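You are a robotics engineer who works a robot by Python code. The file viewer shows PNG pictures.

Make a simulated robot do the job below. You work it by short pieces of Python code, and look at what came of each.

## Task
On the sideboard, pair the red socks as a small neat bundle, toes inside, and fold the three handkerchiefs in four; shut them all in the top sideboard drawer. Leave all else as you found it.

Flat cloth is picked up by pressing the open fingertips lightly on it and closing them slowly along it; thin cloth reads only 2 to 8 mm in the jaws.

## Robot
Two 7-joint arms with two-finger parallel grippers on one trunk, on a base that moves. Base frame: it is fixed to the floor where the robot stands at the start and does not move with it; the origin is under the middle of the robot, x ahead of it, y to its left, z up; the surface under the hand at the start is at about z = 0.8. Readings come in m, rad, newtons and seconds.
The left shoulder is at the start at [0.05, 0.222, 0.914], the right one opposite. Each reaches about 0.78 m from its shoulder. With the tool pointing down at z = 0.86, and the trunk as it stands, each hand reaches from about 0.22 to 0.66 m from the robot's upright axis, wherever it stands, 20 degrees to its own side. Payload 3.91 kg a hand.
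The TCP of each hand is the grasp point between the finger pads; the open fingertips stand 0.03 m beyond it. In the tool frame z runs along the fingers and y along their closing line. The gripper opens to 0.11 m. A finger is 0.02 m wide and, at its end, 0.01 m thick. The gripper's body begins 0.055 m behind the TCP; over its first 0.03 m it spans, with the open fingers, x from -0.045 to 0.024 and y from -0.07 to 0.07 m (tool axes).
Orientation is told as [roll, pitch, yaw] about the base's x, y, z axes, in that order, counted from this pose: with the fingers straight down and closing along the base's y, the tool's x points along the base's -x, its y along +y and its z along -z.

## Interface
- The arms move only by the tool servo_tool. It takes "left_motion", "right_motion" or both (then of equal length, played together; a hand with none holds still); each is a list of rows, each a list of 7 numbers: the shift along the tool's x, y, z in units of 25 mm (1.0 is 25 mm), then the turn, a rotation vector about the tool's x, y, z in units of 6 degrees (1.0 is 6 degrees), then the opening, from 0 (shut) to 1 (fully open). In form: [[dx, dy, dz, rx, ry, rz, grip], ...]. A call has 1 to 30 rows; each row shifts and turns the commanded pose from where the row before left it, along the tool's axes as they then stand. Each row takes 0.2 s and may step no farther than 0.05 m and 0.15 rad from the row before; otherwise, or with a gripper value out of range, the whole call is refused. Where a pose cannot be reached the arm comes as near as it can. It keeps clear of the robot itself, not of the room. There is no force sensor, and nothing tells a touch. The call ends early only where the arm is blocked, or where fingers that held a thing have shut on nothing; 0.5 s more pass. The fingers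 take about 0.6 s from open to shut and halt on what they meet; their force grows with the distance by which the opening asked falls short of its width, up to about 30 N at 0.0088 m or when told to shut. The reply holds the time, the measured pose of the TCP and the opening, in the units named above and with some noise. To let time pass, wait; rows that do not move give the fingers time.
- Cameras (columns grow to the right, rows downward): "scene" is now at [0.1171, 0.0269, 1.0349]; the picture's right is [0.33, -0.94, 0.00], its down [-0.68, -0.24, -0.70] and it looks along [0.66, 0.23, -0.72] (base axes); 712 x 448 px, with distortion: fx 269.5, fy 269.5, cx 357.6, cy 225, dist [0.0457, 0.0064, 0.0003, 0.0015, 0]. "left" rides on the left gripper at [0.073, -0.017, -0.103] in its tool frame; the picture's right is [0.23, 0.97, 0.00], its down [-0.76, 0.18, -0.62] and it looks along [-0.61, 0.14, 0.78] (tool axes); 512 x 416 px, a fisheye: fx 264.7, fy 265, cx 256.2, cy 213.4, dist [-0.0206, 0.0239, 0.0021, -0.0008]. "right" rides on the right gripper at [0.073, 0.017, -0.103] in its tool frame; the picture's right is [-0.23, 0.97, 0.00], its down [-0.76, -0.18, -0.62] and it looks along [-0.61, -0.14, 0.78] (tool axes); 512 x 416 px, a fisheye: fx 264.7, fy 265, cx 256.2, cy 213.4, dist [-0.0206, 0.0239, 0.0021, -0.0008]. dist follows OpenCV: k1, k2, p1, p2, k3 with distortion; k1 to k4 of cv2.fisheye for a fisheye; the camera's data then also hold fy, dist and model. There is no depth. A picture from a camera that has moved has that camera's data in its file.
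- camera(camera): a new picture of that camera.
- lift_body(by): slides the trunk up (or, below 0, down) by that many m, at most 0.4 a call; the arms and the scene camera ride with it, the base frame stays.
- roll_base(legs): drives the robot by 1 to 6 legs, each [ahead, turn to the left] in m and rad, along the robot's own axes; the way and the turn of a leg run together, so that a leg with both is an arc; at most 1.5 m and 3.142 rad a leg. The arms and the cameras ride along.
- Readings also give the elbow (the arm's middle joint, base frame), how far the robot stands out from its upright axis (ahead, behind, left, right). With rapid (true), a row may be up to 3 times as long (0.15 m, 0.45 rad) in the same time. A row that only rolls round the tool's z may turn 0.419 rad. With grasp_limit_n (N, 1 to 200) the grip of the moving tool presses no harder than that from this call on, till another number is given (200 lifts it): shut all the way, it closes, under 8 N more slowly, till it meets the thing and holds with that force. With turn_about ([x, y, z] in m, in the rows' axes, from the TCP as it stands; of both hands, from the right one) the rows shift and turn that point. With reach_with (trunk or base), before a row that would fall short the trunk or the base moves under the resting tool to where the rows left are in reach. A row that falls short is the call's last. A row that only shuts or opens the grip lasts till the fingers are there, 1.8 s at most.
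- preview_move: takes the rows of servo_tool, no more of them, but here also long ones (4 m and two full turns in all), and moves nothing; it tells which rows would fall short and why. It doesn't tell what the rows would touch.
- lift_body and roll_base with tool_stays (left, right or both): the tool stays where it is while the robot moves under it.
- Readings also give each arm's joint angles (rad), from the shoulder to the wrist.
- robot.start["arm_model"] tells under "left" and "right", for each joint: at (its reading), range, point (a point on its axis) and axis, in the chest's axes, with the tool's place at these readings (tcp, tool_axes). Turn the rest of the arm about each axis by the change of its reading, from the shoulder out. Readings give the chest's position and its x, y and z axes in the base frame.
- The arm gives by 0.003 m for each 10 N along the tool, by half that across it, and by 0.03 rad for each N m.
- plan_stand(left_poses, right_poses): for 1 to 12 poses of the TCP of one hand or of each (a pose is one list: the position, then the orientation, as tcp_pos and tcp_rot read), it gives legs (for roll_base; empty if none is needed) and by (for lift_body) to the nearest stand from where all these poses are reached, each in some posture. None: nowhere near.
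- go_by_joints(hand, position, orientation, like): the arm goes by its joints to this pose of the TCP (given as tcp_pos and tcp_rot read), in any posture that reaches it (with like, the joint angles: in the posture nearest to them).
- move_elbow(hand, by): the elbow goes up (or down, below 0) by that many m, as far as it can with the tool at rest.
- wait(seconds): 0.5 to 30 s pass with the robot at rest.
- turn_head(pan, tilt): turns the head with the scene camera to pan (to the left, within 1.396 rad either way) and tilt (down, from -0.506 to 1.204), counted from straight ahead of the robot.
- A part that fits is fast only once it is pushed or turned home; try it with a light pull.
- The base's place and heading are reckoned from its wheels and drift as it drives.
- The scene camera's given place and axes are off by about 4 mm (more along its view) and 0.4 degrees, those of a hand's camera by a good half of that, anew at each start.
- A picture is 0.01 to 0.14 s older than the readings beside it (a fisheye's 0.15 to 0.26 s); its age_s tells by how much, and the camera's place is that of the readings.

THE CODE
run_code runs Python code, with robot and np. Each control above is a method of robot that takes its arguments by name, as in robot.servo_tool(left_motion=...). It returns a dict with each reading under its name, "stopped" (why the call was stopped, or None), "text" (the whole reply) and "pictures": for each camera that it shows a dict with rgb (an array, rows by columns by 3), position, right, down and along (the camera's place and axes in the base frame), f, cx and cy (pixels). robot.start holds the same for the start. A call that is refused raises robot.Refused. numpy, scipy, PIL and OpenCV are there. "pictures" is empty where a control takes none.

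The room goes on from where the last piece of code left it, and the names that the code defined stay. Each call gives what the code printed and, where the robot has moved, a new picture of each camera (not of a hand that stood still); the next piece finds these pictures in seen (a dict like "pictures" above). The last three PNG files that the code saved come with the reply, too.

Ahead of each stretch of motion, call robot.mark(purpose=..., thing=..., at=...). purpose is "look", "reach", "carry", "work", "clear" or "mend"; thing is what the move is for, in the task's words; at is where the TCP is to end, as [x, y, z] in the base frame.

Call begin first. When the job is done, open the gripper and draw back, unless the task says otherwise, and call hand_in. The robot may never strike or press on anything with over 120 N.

Request:
begin()

```text
The code runs in /workdir/runs/start0.
time_s: 0.0
left_tcp_pos: [0.4497, 0.3317, 0.8705]
left_tcp_rot: [0.002, 0.0, 0.0]
left_width: 0.11
left_joint angles: [2.234, 0.991, -2.009, 1.587, 1.918, -1.698, 0.539]
left_elbow: [0.195, 0.461, 1.017]
right_tcp_pos: [0.4863, -0.0309, 0.8541]
right_tcp_rot: [0.0, 0.0, 0.0]
right_width: 0.11
right_joint angles: [1.862, 0.23, -1.573, 1.279, -1.318, 1.712, -2.073]
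right_elbow: [0.332, -0.271, 0.999]
trunk travel left (down, up): [-0.156, 0.326]
robot x, y, heading: [0.0028, 0.0019, -0.0]
stands out: [0.53, 0.29, 0.53, 0.33]
chest position: [0.0, -0.0, 0.9142]
chest axes: [[1.0, 0.0, 0.0], [0.0, 1.0, 0.0], [0.0, 0.0, 1.0]]
head pan, tilt: [0.337, 0.798]
at 0 s; pictures: scene, right, left
```

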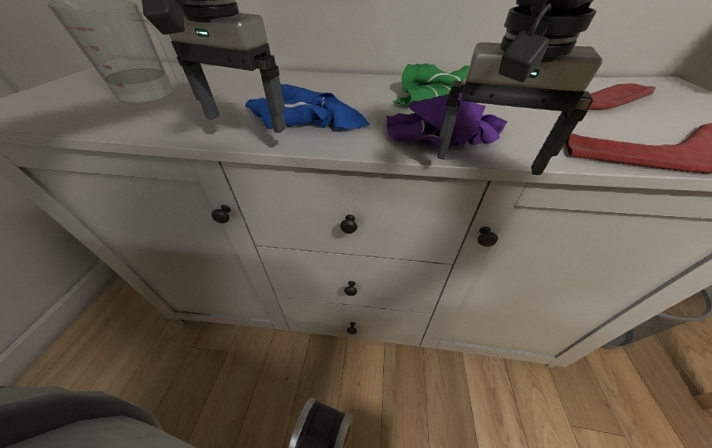

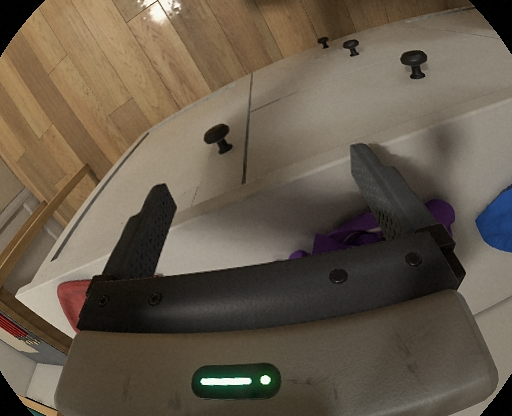

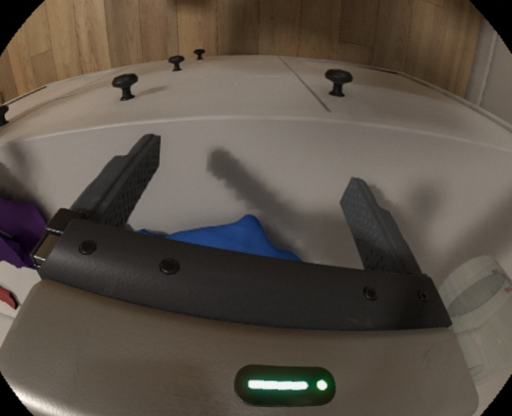

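```python
import cv2, json
from PIL import Image
print(robot.start.keys())
for k,v in robot.start.items():
    if k not in ('pictures','text'): print(k, v)
for c,p in robot.start['pictures'].items():
    print(c, {k:(v if k!='rgb' else v.shape) for k,v in p.items()})
p=robot.start['pictures']['scene']
Image.fromarray(cv2.resize(p['rgb'],None,fx=2.2,fy=2.2,interpolation=cv2.INTER_CUBIC)).save('s0.png')
print([m for m in dir(robot) if not m.startswith('_')])
```

```text
dict_keys(['stopped', 'text', 'time_s', 'left_tcp_pos', 'left_tcp_rot', 'left_width', 'left_joint angles', 'left_elbow', 'right_tcp_pos', 'right_tcp_rot', 'right_width', 'right_joint angles', 'right_elbow', 'trunk travel left (down, up)', 'robot x, y, heading', 'stands out', 'chest position', 'chest axes', 'head pan, tilt', 'pictures', 'arm_model'])
stopped None
time_s 0.0
left_tcp_pos [0.4497, 0.3317, 0.8705]
left_tcp_rot [0.002, 0.0, 0.0]
left_width 0.11
left_joint angles [2.234, 0.991, -2.009, 1.587, 1.918, -1.698, 0.539]
left_elbow [0.195, 0.461, 1.017]
right_tcp_pos [0.4863, -0.0309, 0.8541]
right_tcp_rot [0.0, 0.0, 0.0]
right_width 0.11
right_joint angles [1.862, 0.23, -1.573, 1.279, -1.318, 1.712, -2.073]
right_elbow [0.332, -0.271, 0.999]
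trunk travel left (down, up) [-0.156, 0.326]
robot x, y, heading [0.0028, 0.0019, -0.0]
stands out [0.53, 0.29, 0.53, 0.33]
chest position [0.0, -0.0, 0.9142]
chest axes [[1.0, 0.0, 0.0], [0.0, 1.0, 0.0], [0.0, 0.0, 1.0]]
head pan, tilt [0.337, 0.798]
arm_model {'left': {'at': [2.23385, 0.99187, -2.00852, 1.58668, 1.91812, -1.69821, 0.53896], 'range': [[-1.15192, 2.96706], [-0.40143, 2.56563], [-2.56563, 2.56563], [0.03491, 2.51327], [-2.86234, 2.86234], [-2.00713, 2.00713], [-3.00197, 3.00197]], 'point': [[0.05, 0.1578, 0.0], [0.05, 0.2222, 0.0], [0.0885, 0.297, 0.0301], [0.1955, 0.4614, 0.1029], [0.2828, 0.4311, 0.1214], [0.4496, 0.3315, 0.1463], [0.4496, 0.3316, 0.0913]], 'axis': [[0.0, -1.0, 0.0], [-0.6155, 0.0, 0.7882], [-0.4312, -0.8371, -0.3367], [0.2778, 0.2319, -0.9322], [-0.8515, 0.5088, -0.1272], [-0.5128, -0.8585, -0.0013], [-0.0008, -0.0011, 1.0]], 'slides': [False, False, False, False, False, False, False], 'tcp': [0.4498, 0.3317, -0.0437], 'tool_axes': [[-1.0, -0.0006, -0.0008], [-0.0006, 1.0, 0.0011], [0.0008, 0.0011, -1.0]]}, 'right': {'at': [1.86157, 0.22986, -1.57272, 1.27915, -1.31703, 1.71217, -2.07397], 'range': [[-1.15192, 2.96706], [-0.40143, 2.56563], [-2.56563, 2.56563], [0.03491, 2.51327], [-2.86234, 2.86234], [-2.00713, 2.00713], [-3.00197, 3.00197]], 'point': [[0.05, -0.1578, 0.0], [0.05, -0.2222, 0.0], [0.1333, -0.2426, 0.0249], [0.332, -0.2706, 0.0843], [0.3926, -0.2006, 0.1023], [0.4862, -0.0308, 0.1299], [0.4862, -0.0308, 0.0749]], 'axis': [[0.0, -1.0, 0.0], [0.2866, 0.0, -0.958], [0.9328, -0.2278, 0.2791], [-0.2862, 0.0019, 0.9582], [0.4778, 0.8671, 0.141], [-0.8758, 0.4826, -0.0006], [0.0005, -0.0003, -1.0]], 'slides': [False, False, False, False, False, False, False], 'tcp': [0.4863, -0.0309, -0.0601], 'tool_axes': [[-1.0, 0.0004, -0.0005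], [0.0004, 1.0, -0.0003], [0.0005, -0.0003, -1.0]]}}
scene {'position': array([0.1171, 0.0269, 1.0349]), 'right': array([ 0.33 , -0.944,  0.   ]), 'down': array([-0.675, -0.236, -0.699]), 'along': array([ 0.6599,  0.2307, -0.7151]), 'f': 269.5, 'cx': 357.6, 'cy': 225.0, 'fy': 269.5, 'dist': array([0.0457, 0.0064, 0.0003, 0.0015, 0.    ]), 'model': 'radial', 'age_s': 0.029, 'rgb': (448, 712, 3)}
right {'position': array([ 0.4122, -0.0137,  0.9575]), 'right': array([ 2.264e-01,  9.741e-01, -7.000e-04]), 'down': array([ 0.7625, -0.1768,  0.6223]), 'along': array([ 0.606 , -0.1415, -0.7828]), 'f': 264.7, 'cx': 256.2, 'cy': 213.4, 'fy': 265.0, 'dist': array([-0.0206,  0.0239,  0.0021, -0.0008]), 'model': 'fisheye', 'age_s': 0.236, 'rgb': (416, 512, 3)}
left {'position': array([0.3774, 0.3151, 0.9738]), 'right': array([-0.2291,  0.9734,  0.0013]), 'down': array([0.7619, 0.1786, 0.6226]), 'along': array([ 0.6057,  0.1436, -0.7825]), 'f': 264.7, 'cx': 256.2, 'cy': 213.4, 'fy': 265.0, 'dist': array([-0.0206,  0.0239,  0.0021, -0.0008]), 'model': 'fisheye', 'age_s': 0.216, 'rgb': (416, 512, 3)}
['Refused', 'start']
at 0 s; pictures: s0.png
```

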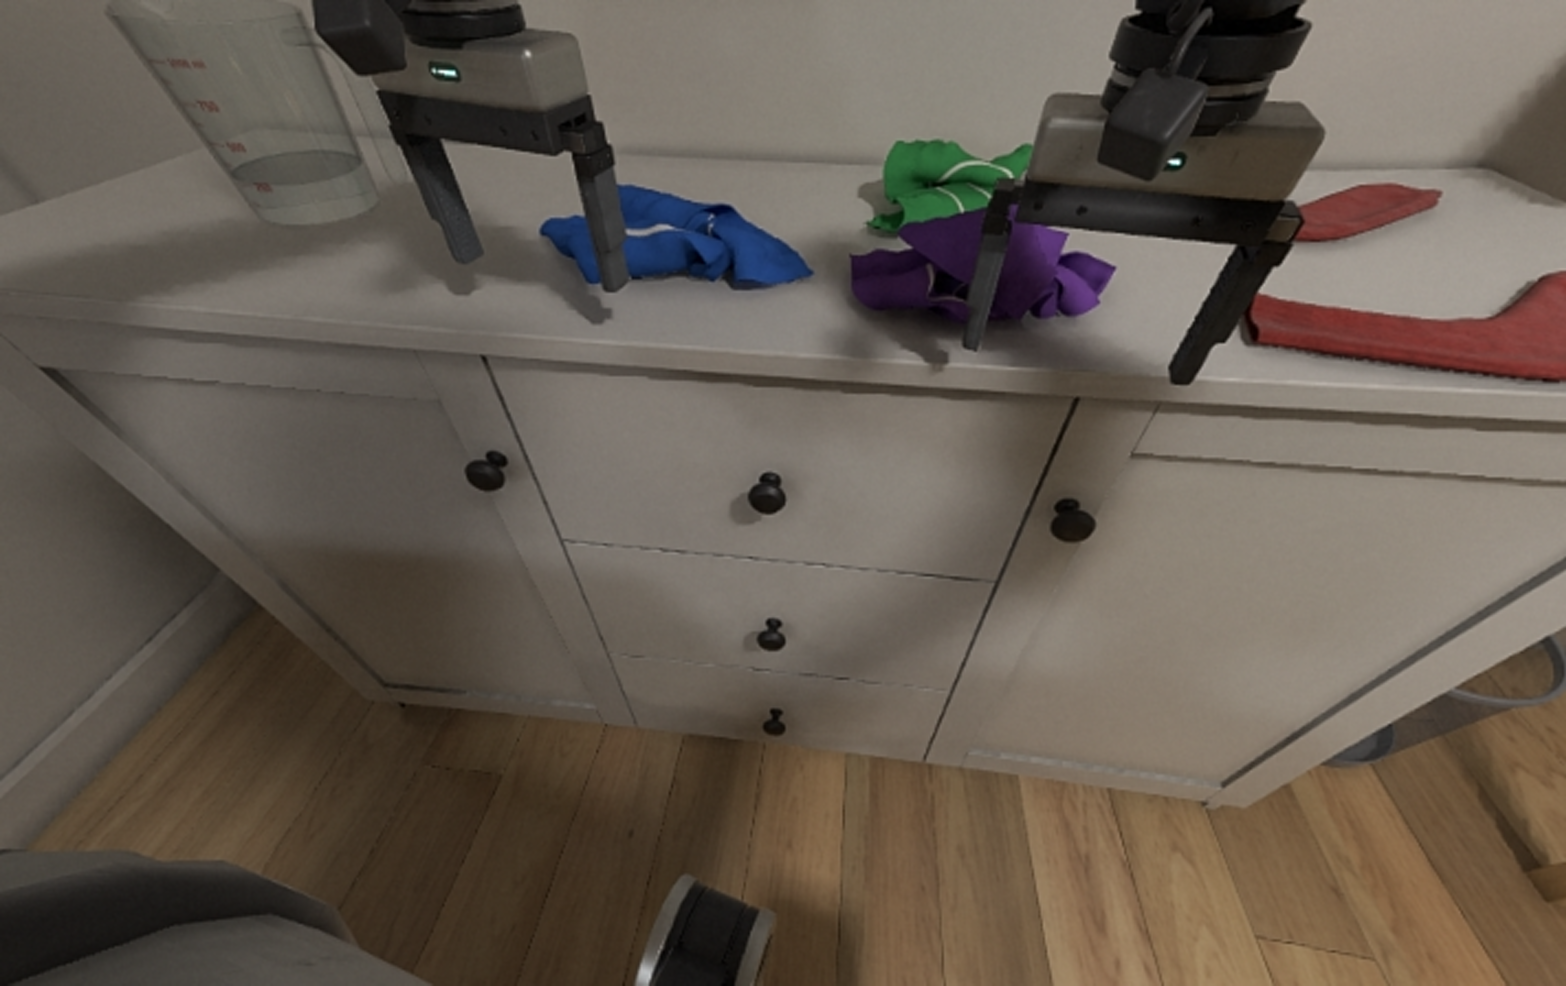

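```python
from scipy.spatial.transform import Rotation as Rot
def camR(p):
    R=np.array([p['right'],p['down'],p['along']],float)
    u,s,vt=np.linalg.svd(R); return u@vt
def proj(p,X):
    X=np.atleast_2d(np.asarray(X,float)); c=(X-p['position'])@camR(p).T
    d=p['dist']
    if p['model']=='fisheye':
        r=np.hypot(c[:,0],c[:,1])+1e-12; th=np.arctan2(r,c[:,2])
        td=th*(1+d[0]*th**2+d[1]*th**4+d[2]*th**6+d[3]*th**8)
        x=c[:,0]/r*td; y=c[:,1]/r*td
        bad=th>1.5
    else:
        z=np.maximum(c[:,2],1e-6); a=c[:,0]/z; b=c[:,1]/z; r2=a*a+b*b
        k=1+d[0]*r2+d[1]*r2**2+d[4]*r2**3
        x=a*k+2*d[2]*a*b+d[3]*(r2+2*a*a); y=b*k+d[2]*(r2+2*b*b)+2*d[3]*a*b
        bad=(c[:,2]<0.01)|(r2>6)
    uv=np.stack([x*p['f']+p['cx'],y*p['fy']+p['cy']],1); uv[bad]=-1000
    return uv
def ray(p,uv):
    uv=np.asarray(uv,float).reshape(-1,1,2)
    K=np.array([[p['f'],0,p['cx']],[0,p['fy'],p['cy']],[0,0,1]])
    if p['model']=='fisheye':
        xy=(uv[:,0,:]-[p['cx'],p['cy']])/[p['f'],p['fy']]; td=np.linalg.norm(xy,axis=1)+1e-12; d=p['dist']; th=td.copy()
        for _ in range(20): th=td/(1+d[0]*th**2+d[1]*th**4+d[2]*th**6+d[3]*th**8)
        v=np.c_[xy/td[:,None]*np.sin(th)[:,None],np.cos(th)]
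    else:
        n=cv2.undistortPointsIter(uv,K,np.array(p['dist']),None,None,(3,50,1e-9))[:,0,:]; v=np.c_[n,np.ones(len(n))]
    v=v@camR(p); return v/np.linalg.norm(v,axis=1)[:,None]
def onz(p,uv,z):
    v=ray(p,uv); t=(z-p['position'][2])/v[:,2]; return p['position']+v*t[:,None]
def onx(p,uv,x):
    v=ray(p,uv); t=(x-p['position'][0])/v[:,0]; return p['position']+v*t[:,None]
def tri(obs):
    A=np.zeros((3,3)); b=np.zeros(3)
    L=[]
    for p,uv in obs:
        v=ray(p,uv)[0]; M=np.eye(3)-np.outer(v,v); A+=M; b+=M@p['position']; L.append((M,p['position']))
    X=np.linalg.solve(A,b); return X,[float(np.linalg.norm(M@(X-o))) for M,o in L]
def top(p,xr,yr,z=0.8,res=0.001,grid=0.05,name=None,gain=1.0):
    xs=np.arange(xr[1],xr[0],-res); ys=np.arange(yr[1],yr[0],-res)
    Y,X=np.meshgrid(ys,xs); P=np.stack([X.ravel(),Y.ravel(),np.full(X.size,z)],1)
    uv=proj(p,P).astype(np.float32)
    im=cv2.remap(p['rgb'],uv[:,0].reshape(X.shape),uv[:,1].reshape(X.shape),cv2.INTER_CUBIC)
    im=np.clip(im.astype(float)*gain,0,255).astype(np.uint8)
    if grid:
        ov=im.copy()
        for x in np.arange(np.ceil(xr[0]/grid)*grid,xr[1],grid):
            r=int(round((xr[1]-x)/res)); cv2.line(ov,(0,r),(im.shape[1],r),(255,255,0),1)
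        for y in np.arange(np.ceil(yr[0]/grid)*grid,yr[1],grid):
            c=int(round((yr[1]-y)/res)); cv2.line(ov,(c,0),(c,im.shape[0]),(255,255,0),1)
        im=cv2.addWeighted(ov,0.3,im,0.7,0)
        for x in np.arange(np.ceil(xr[0]/grid)*grid,xr[1],grid):
            r=int(round((xr[1]-x)/res)); cv2.putText(im,'%.2f'%x,(2,r-2),0,0.42,(255,255,0),1,cv2.LINE_AA)
        for y in np.arange(np.ceil(yr[0]/grid)*grid,yr[1],grid):
            c=int(round((yr[1]-y)/res)); cv2.putText(im,'%.2f'%y,(c+2,12),0,0.42,(255,255,0),1,cv2.LINE_AA)
    if name: Image.fromarray(im).save(name)
    return im
def crop(p,box,s=4,name='c.png',gain=1.0,step=20):
    x0,y0,x1,y1=box
    im=cv2.resize(p['rgb'][y0:y1,x0:x1],None,fx=s,fy=s,interpolation=cv2.INTER_CUBIC)
    im=np.clip(im.astype(float)*gain,0,255).astype(np.uint8)
    for x in range(-(-x0//step)*step,x1,step):
        c=int((x-x0+0.5)*s); cv2.line(im,(c,0),(c,8),(255,255,0),1); cv2.putText(im,str(x),(c+2,18),0,0.4,(255,255,0),1,cv2.LINE_AA)
    for y in range(-(-y0//step)*step,y1,step):
        r=int((y-y0+0.5)*s); cv2.line(im,(0,r),(8,r),(255,255,0),1); cv2.putText(im,str(y),(10,r+4),0,0.4,(255,255,0),1,cv2.LINE_AA)
    if name: Image.fromarray(im).save(name)
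    return im
P0=robot.start['pictures']
top(P0['scene'],(0.35,0.95),(-0.6,0.8),name='t0.png',gain=1.3)
# knob triangulation
print(tri([(P0['scene'],(348.5,224.5)),(P0['left'],(124,80)),(P0['right'],(414,58))]))
print(tri([(P0['scene'],(221,214.5)),(P0['left'],(339,76))]))
print(tri([(P0['scene'],(487.5,237)),(P0['right'],(216,134))]))
```

```text
(array([0.45489706, 0.16479814, 0.66215072]), [0.001462094332847039, 0.003053809343268467, 0.0018067389989098116])
(array([0.39835682, 0.41787867, 0.66063612]), [0.0031485392531884196, 0.0031485392531885015])
(array([ 0.5136471 , -0.08775383,  0.65915998]), [0.0006292213038425047, 0.0006292213038425239])
at 0 s; pictures: t0.png
```

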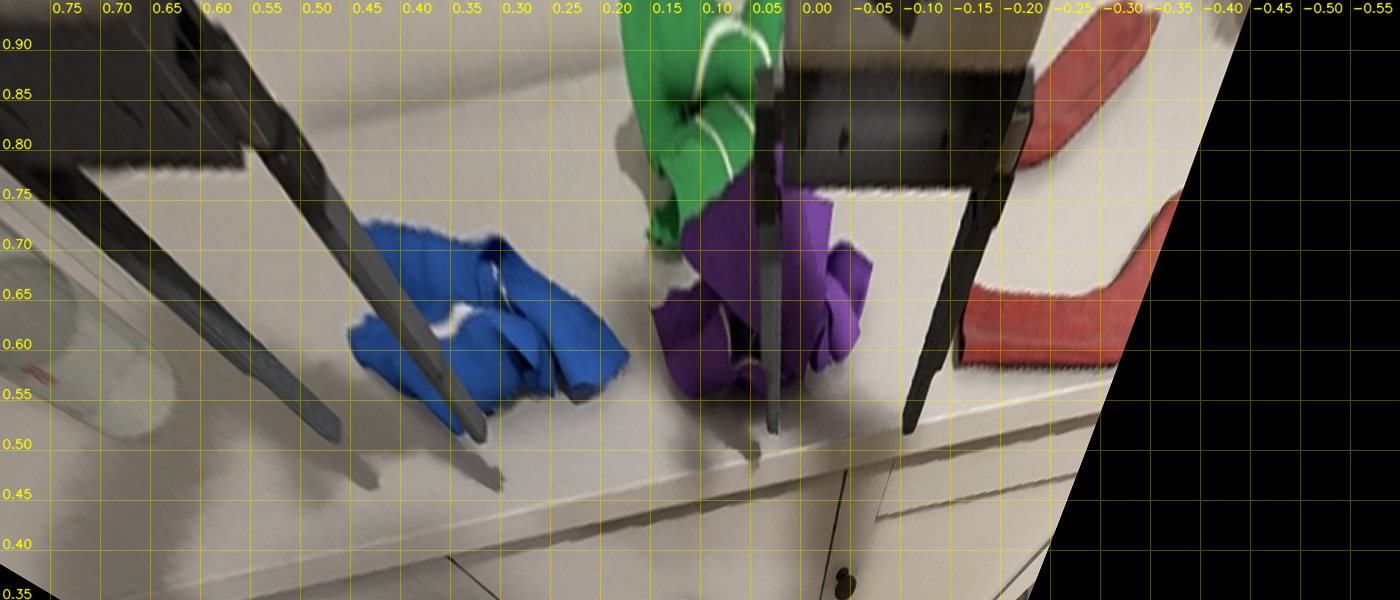

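```python
print(onz(P0['scene'],[(313,399),(352,417),(322,420)],0.15), onz(P0['scene'],[(313,399),(352,417)],0.2))
robot.mark(purpose="look",thing="handkerchiefs and socks on the sideboard",at=[0.486,-0.031,1.154])
r=robot.lift_body(by=0.30); print(r['text'])
r=robot.turn_head(pan=0.0,tilt=0.8); print(r['text'])
```

```text
[[0.25412187 0.20666013 0.15      ]
 [0.2521904  0.09050848 0.15      ]
 [0.22022451 0.16348614 0.15      ]] [[0.24637965 0.19650304 0.2       ]
 [0.24455732 0.08691437 0.2       ]]
time_s: 4.3
left_tcp_pos: [0.4497, 0.3318, 1.1693]
left_tcp_rot: [0.002, 0.0, 0.0]
left_width: 0.11
left_joint angles: [2.229, 0.993, -2.005, 1.588, 1.915, -1.698, 0.541]
left_elbow: [0.196, 0.462, 1.316]
right_tcp_pos: [0.4863, -0.0306, 1.1532]
right_tcp_rot: [0.0, 0.0, 0.0]
right_width: 0.11
right_joint angles: [1.864, 0.23, -1.58, 1.281, -1.314, 1.707, -2.073]
right_elbow: [0.332, -0.271, 1.299]
trunk travel left (down, up): [-0.456, 0.026]
robot x, y, heading: [0.0028, 0.0019, -0.0]
stands out: [0.53, 0.29, 0.53, 0.33]
chest position: [0.0001, 0.0001, 1.2144]
chest axes: [[1.0, 0.0, -0.0001], [0.0, 1.0, -0.0001], [0.0001, 0.0001, 1.0]]
head pan, tilt: [0.337, 0.796]
time_s: 5.5
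left_tcp_pos: [0.4498, 0.3317, 1.1704]
left_tcp_rot: [0.002, 0.0, 0.0]
left_width: 0.11
left_joint angles: [2.231, 0.993, -2.004, 1.587, 1.916, -1.7, 0.539]
left_elbow: [0.196, 0.4621, 1.3171]
right_tcp_pos: [0.4863, -0.0307, 1.1539]
right_tcp_rot: [0.0, 0.0, 0.0]
right_width: 0.11
right_joint angles: [1.864, 0.23, -1.578, 1.279, -1.312, 1.709, -2.075]
right_elbow: [0.332, -0.27, 1.299]
trunk travel left (down, up): [-0.456, 0.026]
robot x, y, heading: [0.0028, 0.0019, -0.0]
stands out: [0.53, 0.29, 0.53, 0.33]
chest position: [-0.0, 0.0, 1.2143]
chest axes: [[1.0, 0.0, 0.0], [0.0, 1.0, 0.0], [0.0, 0.0, 1.0]]
head pan, tilt: [0.0, 0.801]
at 6 s; pictures: scene, right, left
```

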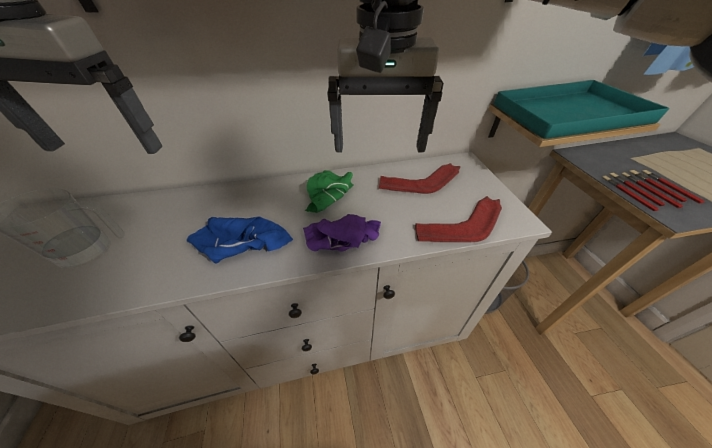

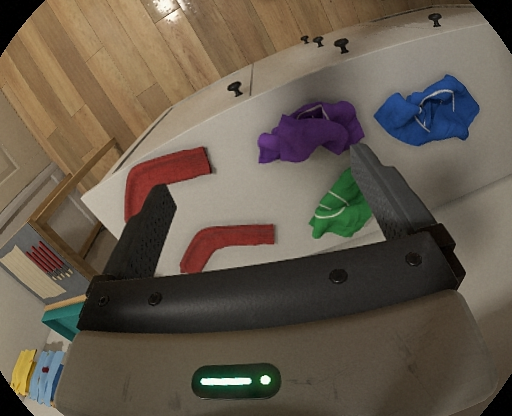

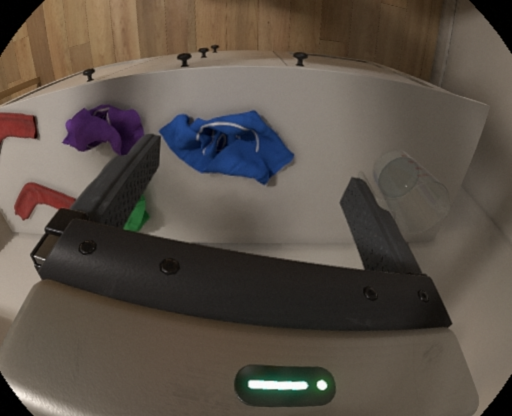

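```python
P1=dict(seen)
crop(P1['scene'],(170,140,570,320),4,'a.png',1.3)
crop(P1['right'],(70,40,490,280),3.6,'b.png',1.3)
top(P1['scene'],(0.3,1.1),(-0.65,0.95),name='t0.png',gain=1.3)
```

```text
at 6 s; pictures: a.png, b.png, t0.png
```

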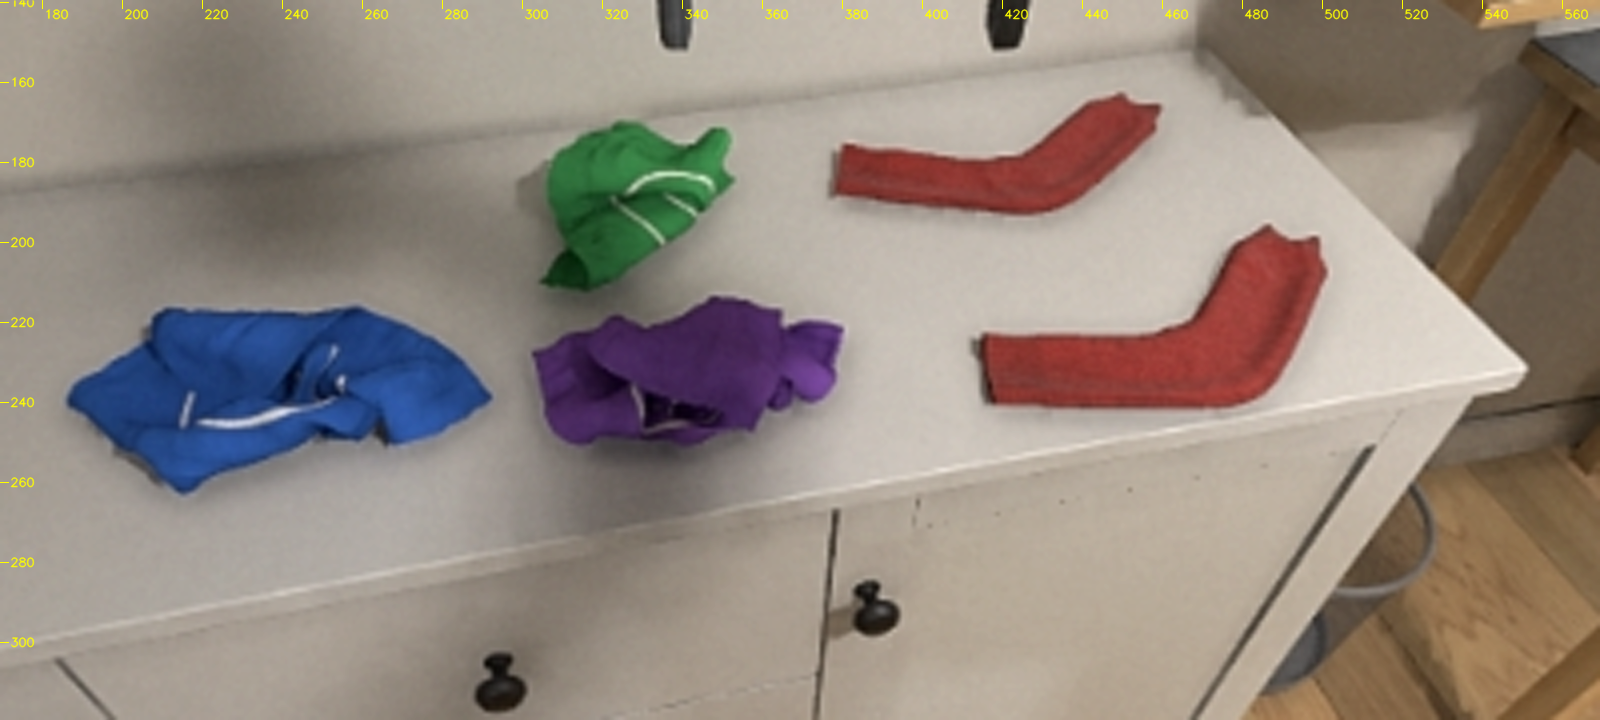

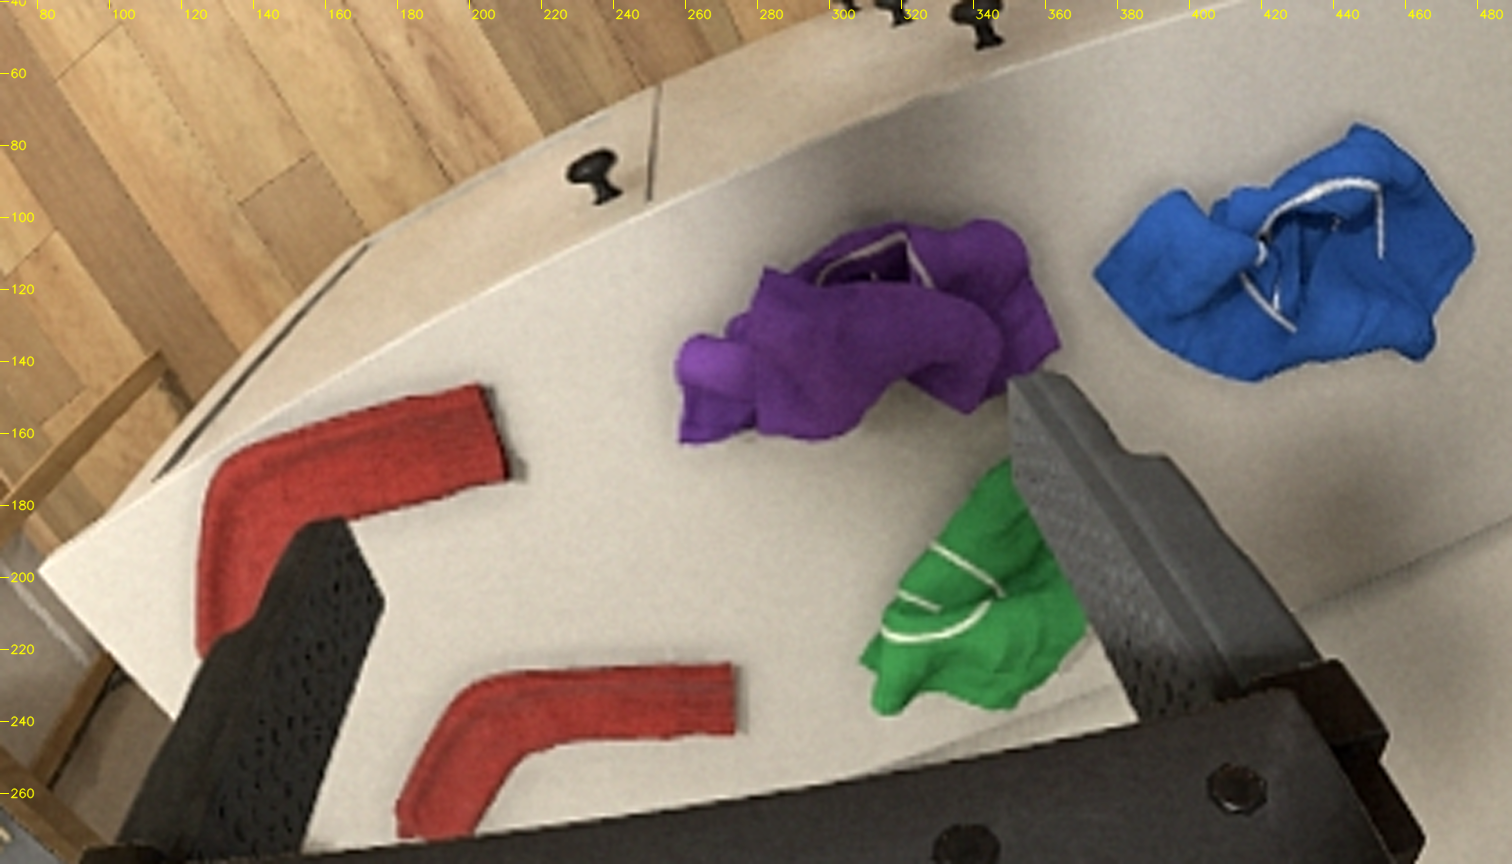

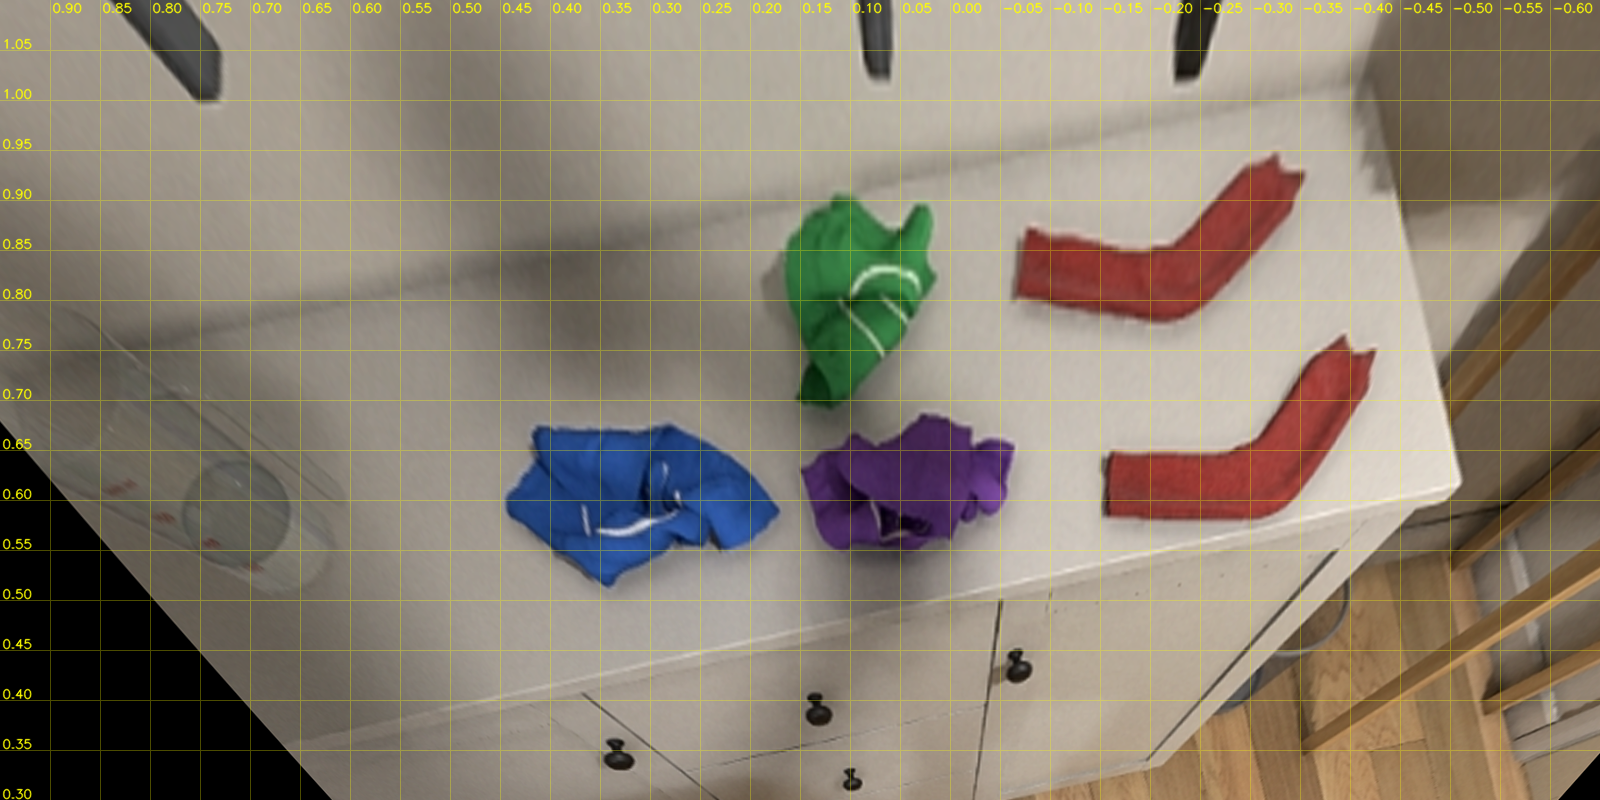

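```python
print('corner',tri([(P1['scene'],(550.5,231)),(P1['right'],(80,198)),(P0['right'],(16,296))]))
print('corner',tri([(P1['scene'],(550.5,231)),(P1['right'],(80,198))]))
print('blue tip',tri([(P1['scene'],(292,238.7)),(P1['right'],(373.3,115.3)),(P1['left'],(160,131)),(P0['scene'],(369.5,123.5))]))
print('sock cuff',tri([(P1['scene'],(416,240)),(P1['right'],(203.5,146.5)),(P0['scene'],(570,156.5))]))
print('sock2 cuff',tri([(P1['scene'],(378.5,188)),(P1['right'],(273,224))]))
# front edge
e1=onz(P1['scene'],[(180,298.7),(320,273.3),(420,256.3),(530,237)],0.8); print(e1)
e0=onz(P0['scene'],[(20,136),(218,148.5),(490,169),(700,178)],0.8); print(e0)
print(np.polyfit(e1[:,1],e1[:,0],1),np.polyfit(e0[:,1],e0[:,0],1))
print('back',onz(P1['scene'],[(180,185),(300,173.5),(468,152)],0.8))
print('left corner',onz(P1['left'],[(489,104),(440,215)],0.8))
crop(P1['left'],(40,40,500,260),3.4,'a.png',1.5)
crop(P0['scene'],(230,50,520,160),5.4,'b.png',1.5)
```

```text
corner (array([ 0.62314489, -0.51413347,  0.79606005]), [0.0009804824131419087, 0.002516294118109367, 0.0024637775089688483])
corner (array([ 0.61904929, -0.51021959,  0.80030532]), [0.001013706314313886, 0.0010137063143137075])
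blue tip (array([0.58621209, 0.17012376, 0.8040301 ]), [0.0009154136498967717, 0.0006983979914978024, 0.002321064510459594, 0.002679697811305265])
sock cuff (array([ 0.58588233, -0.15664138,  0.79916864]), [0.0034231027723453686, 0.0005026256106513451, 0.003294795796613302])
sock2 cuff (array([ 0.80583767, -0.06633638,  0.79916108]), [0.0007002095450835895, 0.0007002095450836147])
[[ 0.42021848  0.38171334  0.8       ]
 [ 0.48234051  0.08821782  0.8       ]
 [ 0.53249485 -0.1547568   0.8       ]
 [ 0.59704244 -0.44797033  0.8       ]]
[[ 0.34363251  0.68598     0.8       ]
 [ 0.42467577  0.37925572  0.8       ]
 [ 0.51057947 -0.04610784  0.8       ]
 [ 0.56843888 -0.30069945  0.8       ]]
[-0.21259212  0.50096622] [-0.22404383  0.50207152]
back [[ 0.81710983  0.56139078  0.8       ]
 [ 0.88345855  0.19453883  0.8       ]
 [ 1.01602642 -0.40763906  0.8       ]]
left corner [[0.30974082 0.8495075  0.8       ]
 [0.63341848 0.90047369 0.8       ]]
at 6 s; pictures: a.png, b.png
```

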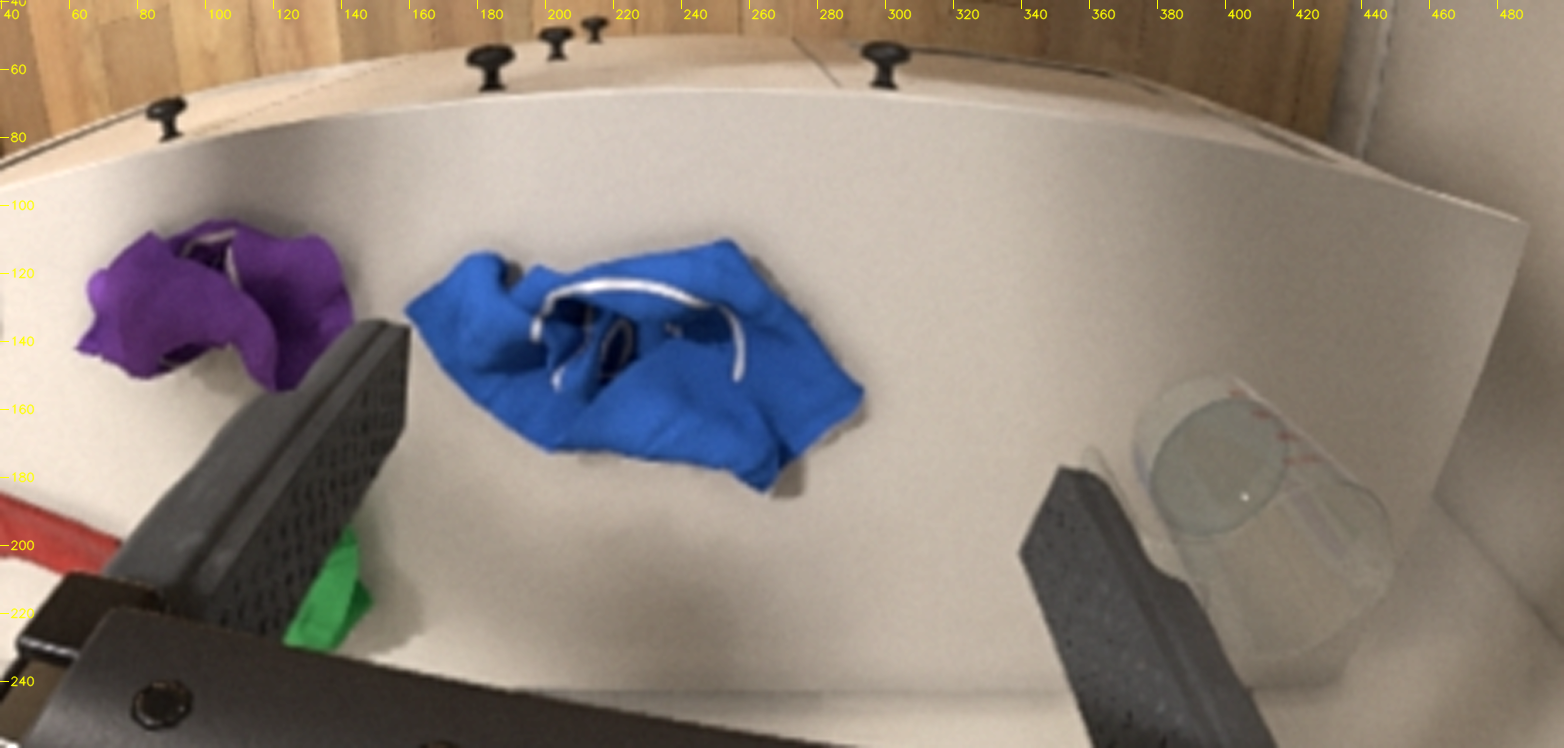

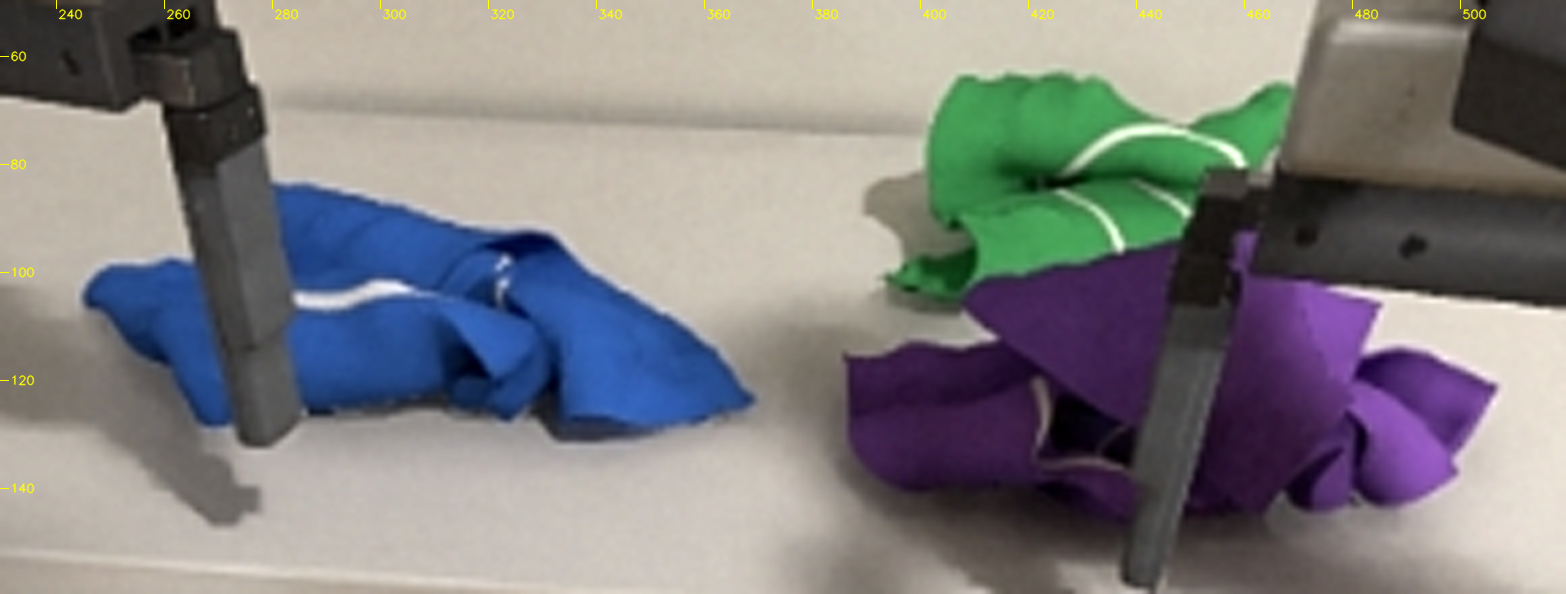

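```python
robot.mark(purpose="look",thing="room between base and sideboard",at=[0.486,-0.031,1.154])
r=robot.turn_head(pan=0.0,tilt=1.1); print(r['stands out'])
```

```text
[0.53, 0.29, 0.53, 0.33]
at 7 s; pictures: scene
```

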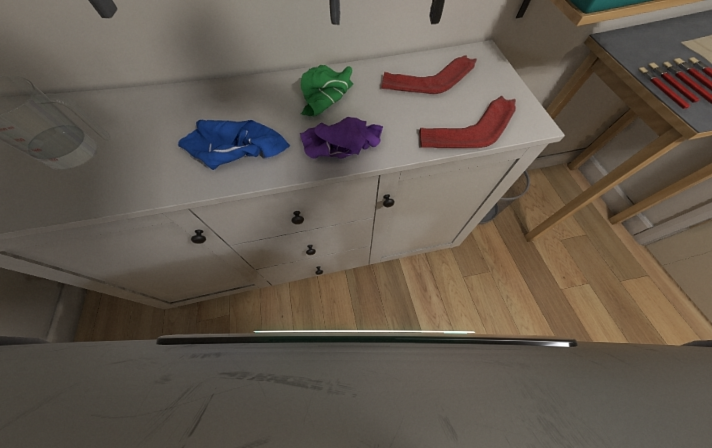

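```python
import time
AM=robot.start['arm_model']
from scipy.optimize import least_squares
R0=np.diag([-1.,1,-1])
def rpy2R(rpy): return Rot.from_euler('xyz',rpy).as_matrix()@R0
def R2rpy(R): return Rot.from_matrix(R@R0.T).as_euler('xyz')
def fk(hand,q,full=False):
    m=AM[hand]; R=np.eye(3); t=np.zeros(3); pts=[]
    for i in range(7):
        a=np.array(m['axis'][i]); a/=np.linalg.norm(a); p=np.array(m['point'][i])
        pts.append(R@p+t)
        Ri=Rot.from_rotvec(a*(q[i]-m['at'][i])).as_matrix()
        t=t+R@(p-Ri@p); R=R@Ri
    T=R@np.array(m['tool_axes']).T; P=R@np.array(m['tcp'])+t
    return (P,T,pts) if full else (P,T)
def ik(hand,P,T,q0,w=0.02):
    lo,hi=np.array(AM[hand]['range']).T; lo=lo+0.03; hi=hi-0.03
    q0=np.clip(q0,lo+1e-4,hi-1e-4)
    def f(q):
        p,t=fk(hand,q); return np.r_[(p-P)*10,Rot.from_matrix(t@T.T).as_rotvec()*2,(q-q0)*w]
    s=least_squares(f,q0,bounds=(lo,hi)); p,t=fk(hand,s.x)
    return s.x,np.linalg.norm(p-P),np.linalg.norm(Rot.from_matrix(t@T.T).as_rotvec())
print(fk('left',r['left_joint angles']), r['left_tcp_pos'])
print(r['text'])
P2=dict(seen)
# size of the things in the sideboard frame
phi=0.219
def uv_(X): 
    X=np.atleast_2d(X); return np.c_[X[:,0]*np.cos(phi)+X[:,1]*np.sin(phi),-X[:,0]*np.sin(phi)+X[:,1]*np.cos(phi)]
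print('drawer', uv_(onx(P0['scene'],[(218,161)],0.0)))
def onu(p,px,u):
    v=ray(p,px); n=np.array([np.cos(phi),np.sin(phi),0]); t=(u-p['position']@n)/(v@n); X=p['position']+v*t[:,None]; return np.c_[uv_(X),X[:,2]]
print(onu(P0['scene'],[(219.5,162),(257,246),(452,264),(490,181),(283,297),(431,313)],0.508))
print(tri([(P0['scene'],(257,246)),(P1['scene'],(231,352))]), uv_(tri([(P0['scene'],(452,264)),(P1['scene'],(373.5,309))])[0]))
crop(P0['scene'],(180,140,540,448),4,'a.png',1.8)
```

```text
(array([ 0.44977302,  0.33178876, -0.04364539]), array([[-9.99999775e-01,  9.59685251e-06,  1.20466217e-03],
       [ 1.02436406e-05,  9.99999981e-01,  1.26761668e-03],
       [-1.20398964e-03,  1.26810898e-03, -9.99999396e-01]])) [0.4498, 0.3317, 1.1705]
time_s: 6.7
left_tcp_pos: [0.4498, 0.3317, 1.1705]
left_tcp_rot: [0.002, 0.0, 0.0]
left_width: 0.11
left_joint angles: [2.231, 0.993, -2.004, 1.587, 1.916, -1.7, 0.539]
left_elbow: [0.196, 0.4621, 1.3171]
right_tcp_pos: [0.4863, -0.0307, 1.154]
right_tcp_rot: [0.0, 0.0, 0.0]
right_width: 0.11
right_joint angles: [1.864, 0.229, -1.578, 1.279, -1.312, 1.709, -2.075]
right_elbow: [0.332, -0.27, 1.299]
trunk travel left (down, up): [-0.456, 0.026]
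robot x, y, heading: [0.0028, 0.0019, -0.0]
stands out: [0.53, 0.29, 0.53, 0.33]
chest position: [-0.0, 0.0, 1.2143]
chest axes: [[1.0, 0.0, 0.0], [0.0, 1.0, 0.0], [0.0, 0.0, 1.0]]
head pan, tilt: [0.0, 1.098]
drawer [[-0.0242847  -0.10911056]]
[[ 0.508       0.2940057   0.76607613]
 [ 0.508       0.28998846  0.53412078]
 [ 0.508      -0.16782181  0.53521257]
 [ 0.508      -0.17202349  0.76488169]
 [ 0.508       0.2736305   0.29709039]
 [ 0.508      -0.16570972  0.29901815]]
(array([0.35880751, 0.30367286, 0.65425312]), [0.0024824755214442095, 0.002482475521444079]) [[ 0.49538277 -0.16154409]]
at 7 s; pictures: a.png
```

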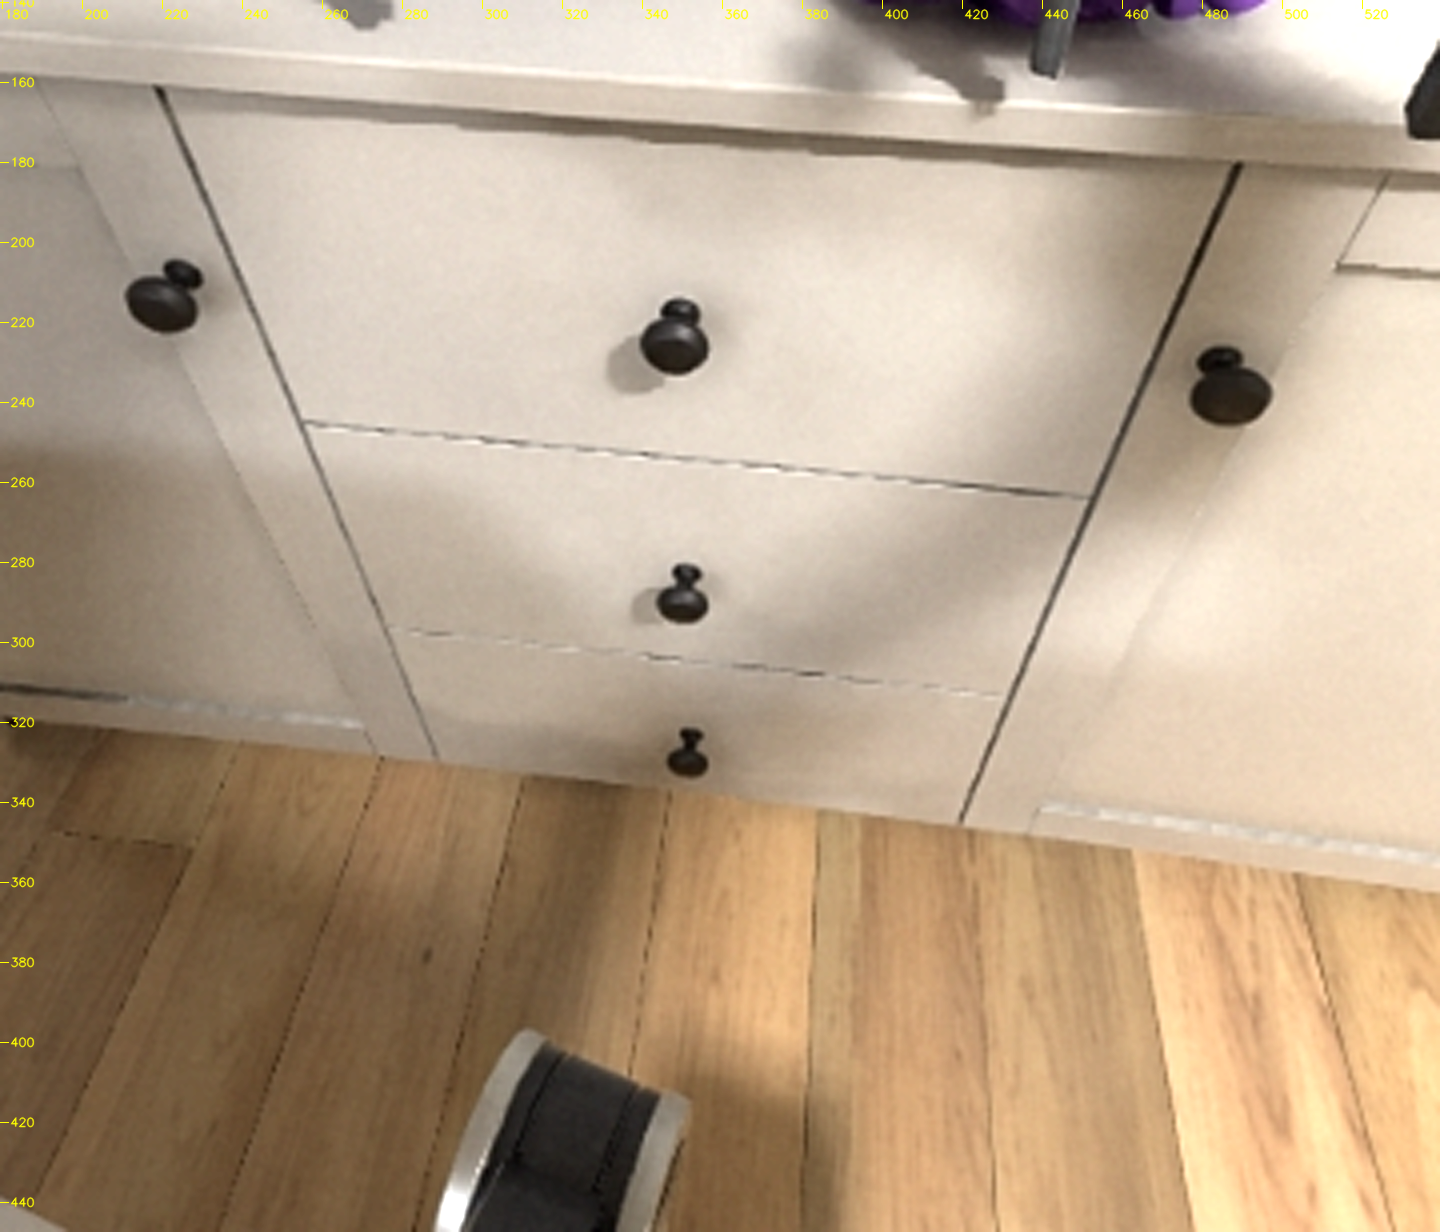

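```python
def sim_legs(legs,s):
    x,y,h=s
    for a,t in legs:
        if abs(t)<1e-9: x+=a*np.cos(h); y+=a*np.sin(h)
        else: R=a/t; x+=R*(np.sin(h+t)-np.sin(h)); y+=-R*(np.cos(h+t)-np.cos(h)); h+=t
    return np.array([x,y,h])
legs=[[0,-1.1],[0.16,0],[0.11,1.319],[0.035,0]]
e=sim_legs(legs,(0.003,0.002,0)); print(e,uv_(e[:2]))
robot.mark(purpose="reach",thing="red socks",at=[0.67,-0.11,1.154])
r=robot.roll_base(legs=legs); print(r['text'])
```

```text
[ 0.20218119 -0.17656557  0.219     ] [[ 0.15899262 -0.21627293]]
time_s: 17.5
left_tcp_pos: [0.6526, -0.1754, 1.1702]
left_tcp_rot: [0.002, 0.0, -0.639]
left_width: 0.11
left_joint angles: [2.227, 0.993, -2.0, 1.587, 1.915, -1.7, 0.539]
left_elbow: [0.526, 0.08, 1.316]
right_tcp_pos: [0.4653, -0.488, 1.1543]
right_tcp_rot: [0.0, 0.0, -0.641]
right_width: 0.11
right_joint angles: [1.864, 0.23, -1.578, 1.279, -1.312, 1.709, -2.075]
right_elbow: [0.198, -0.588, 1.299]
trunk travel left (down, up): [-0.456, 0.026]
robot x, y, heading: [0.0908, -0.1746, -0.638]
stands out: [0.53, 0.29, 0.53, 0.33]
chest position: [0.0937, -0.1729, 1.2143]
chest axes: [[0.8023, -0.597, 0.0], [0.597, 0.8023, 0.0], [0.0, 0.0, 1.0]]
head pan, tilt: [0.0, 1.098]
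stopped in leg 3: the robot was blocked (the scanner: something stands in an arm's way); the commanded pose is now the measured one
at 18 s; pictures: scene, right, left
```

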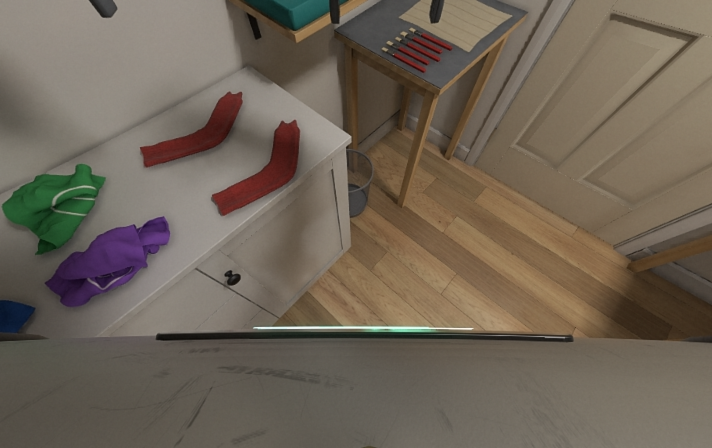

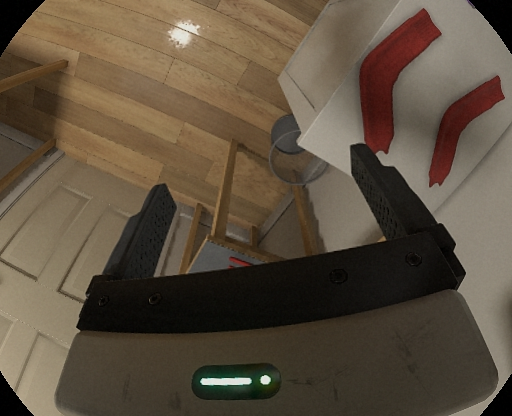

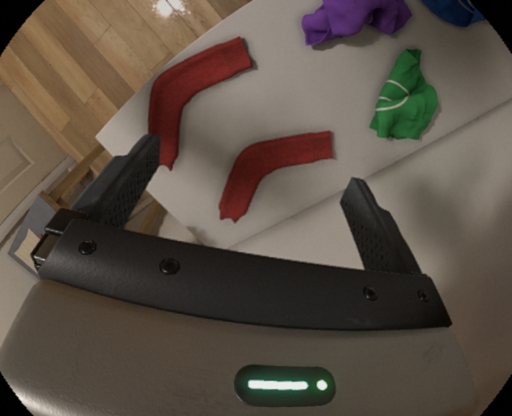

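```python
P3=dict(seen)
robot.mark(purpose="look",thing="what stands in the arm's way",at=[0.653,-0.175,1.17])
r=robot.turn_head(pan=0.75,tilt=0.15)
```

```text
at 19 s; pictures: scene
```

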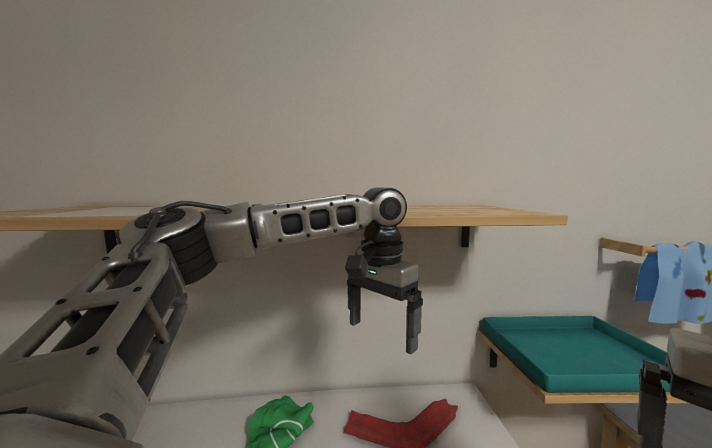

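```python
P4=dict(seen); s=P4['scene']; print(s['position'])
crop(s,(330,170,610,300),5,'a.png',1.2)
print('bracket',onu(s,[(464.5,226),(464.5,247),(109,230)],0.905))
print('shelf back corner',onu(s,[(495,206),(500,206.5)],0.905))
for u in (0.62,0.65,0.68,0.7): print(u,onu(s,[(567,216),(567,224.5),(20,217),(20,230)],u).round(3).tolist())
print('table back', onu(s,[(471,383),(150,404)],0.905))
print(uv_([[0.6526,-0.1754],[0.526,0.08],[0.0908,-0.1746]]))
```

```text
[ 0.2191 -0.1864  1.3939]
bracket [[ 0.905      -0.6159473   1.27498057]
 [ 0.905      -0.61962041  1.21336596]
 [ 0.905       0.30053085  1.28052928]]
shelf back corner [[ 0.905      -0.70194688  1.33127681]
 [ 0.905      -0.71683396  1.32967394]]
0.62 [[0.62, -0.651, 1.336], [0.62, -0.653, 1.321], [0.62, 0.195, 1.345], [0.62, 0.198, 1.327]]
0.65 [[0.65, -0.679, 1.332], [0.65, -0.681, 1.316], [0.65, 0.224, 1.342], [0.65, 0.227, 1.322]]
0.68 [[0.68, -0.707, 1.329], [0.68, -0.709, 1.311], [0.68, 0.252, 1.339], [0.68, 0.256, 1.318]]
0.7 [[0.7, -0.726, 1.326], [0.7, -0.728, 1.308], [0.7, 0.271, 1.336], [0.7, 0.275, 1.315]]
table back [[ 0.905      -0.66101     0.7822821 ]
 [ 0.905       0.25197177  0.80719695]]
[[ 0.59890649 -0.31299031]
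 [ 0.53081688 -0.03618619]
 [ 0.05069878 -0.19015634]]
at 19 s; pictures: a.png
```

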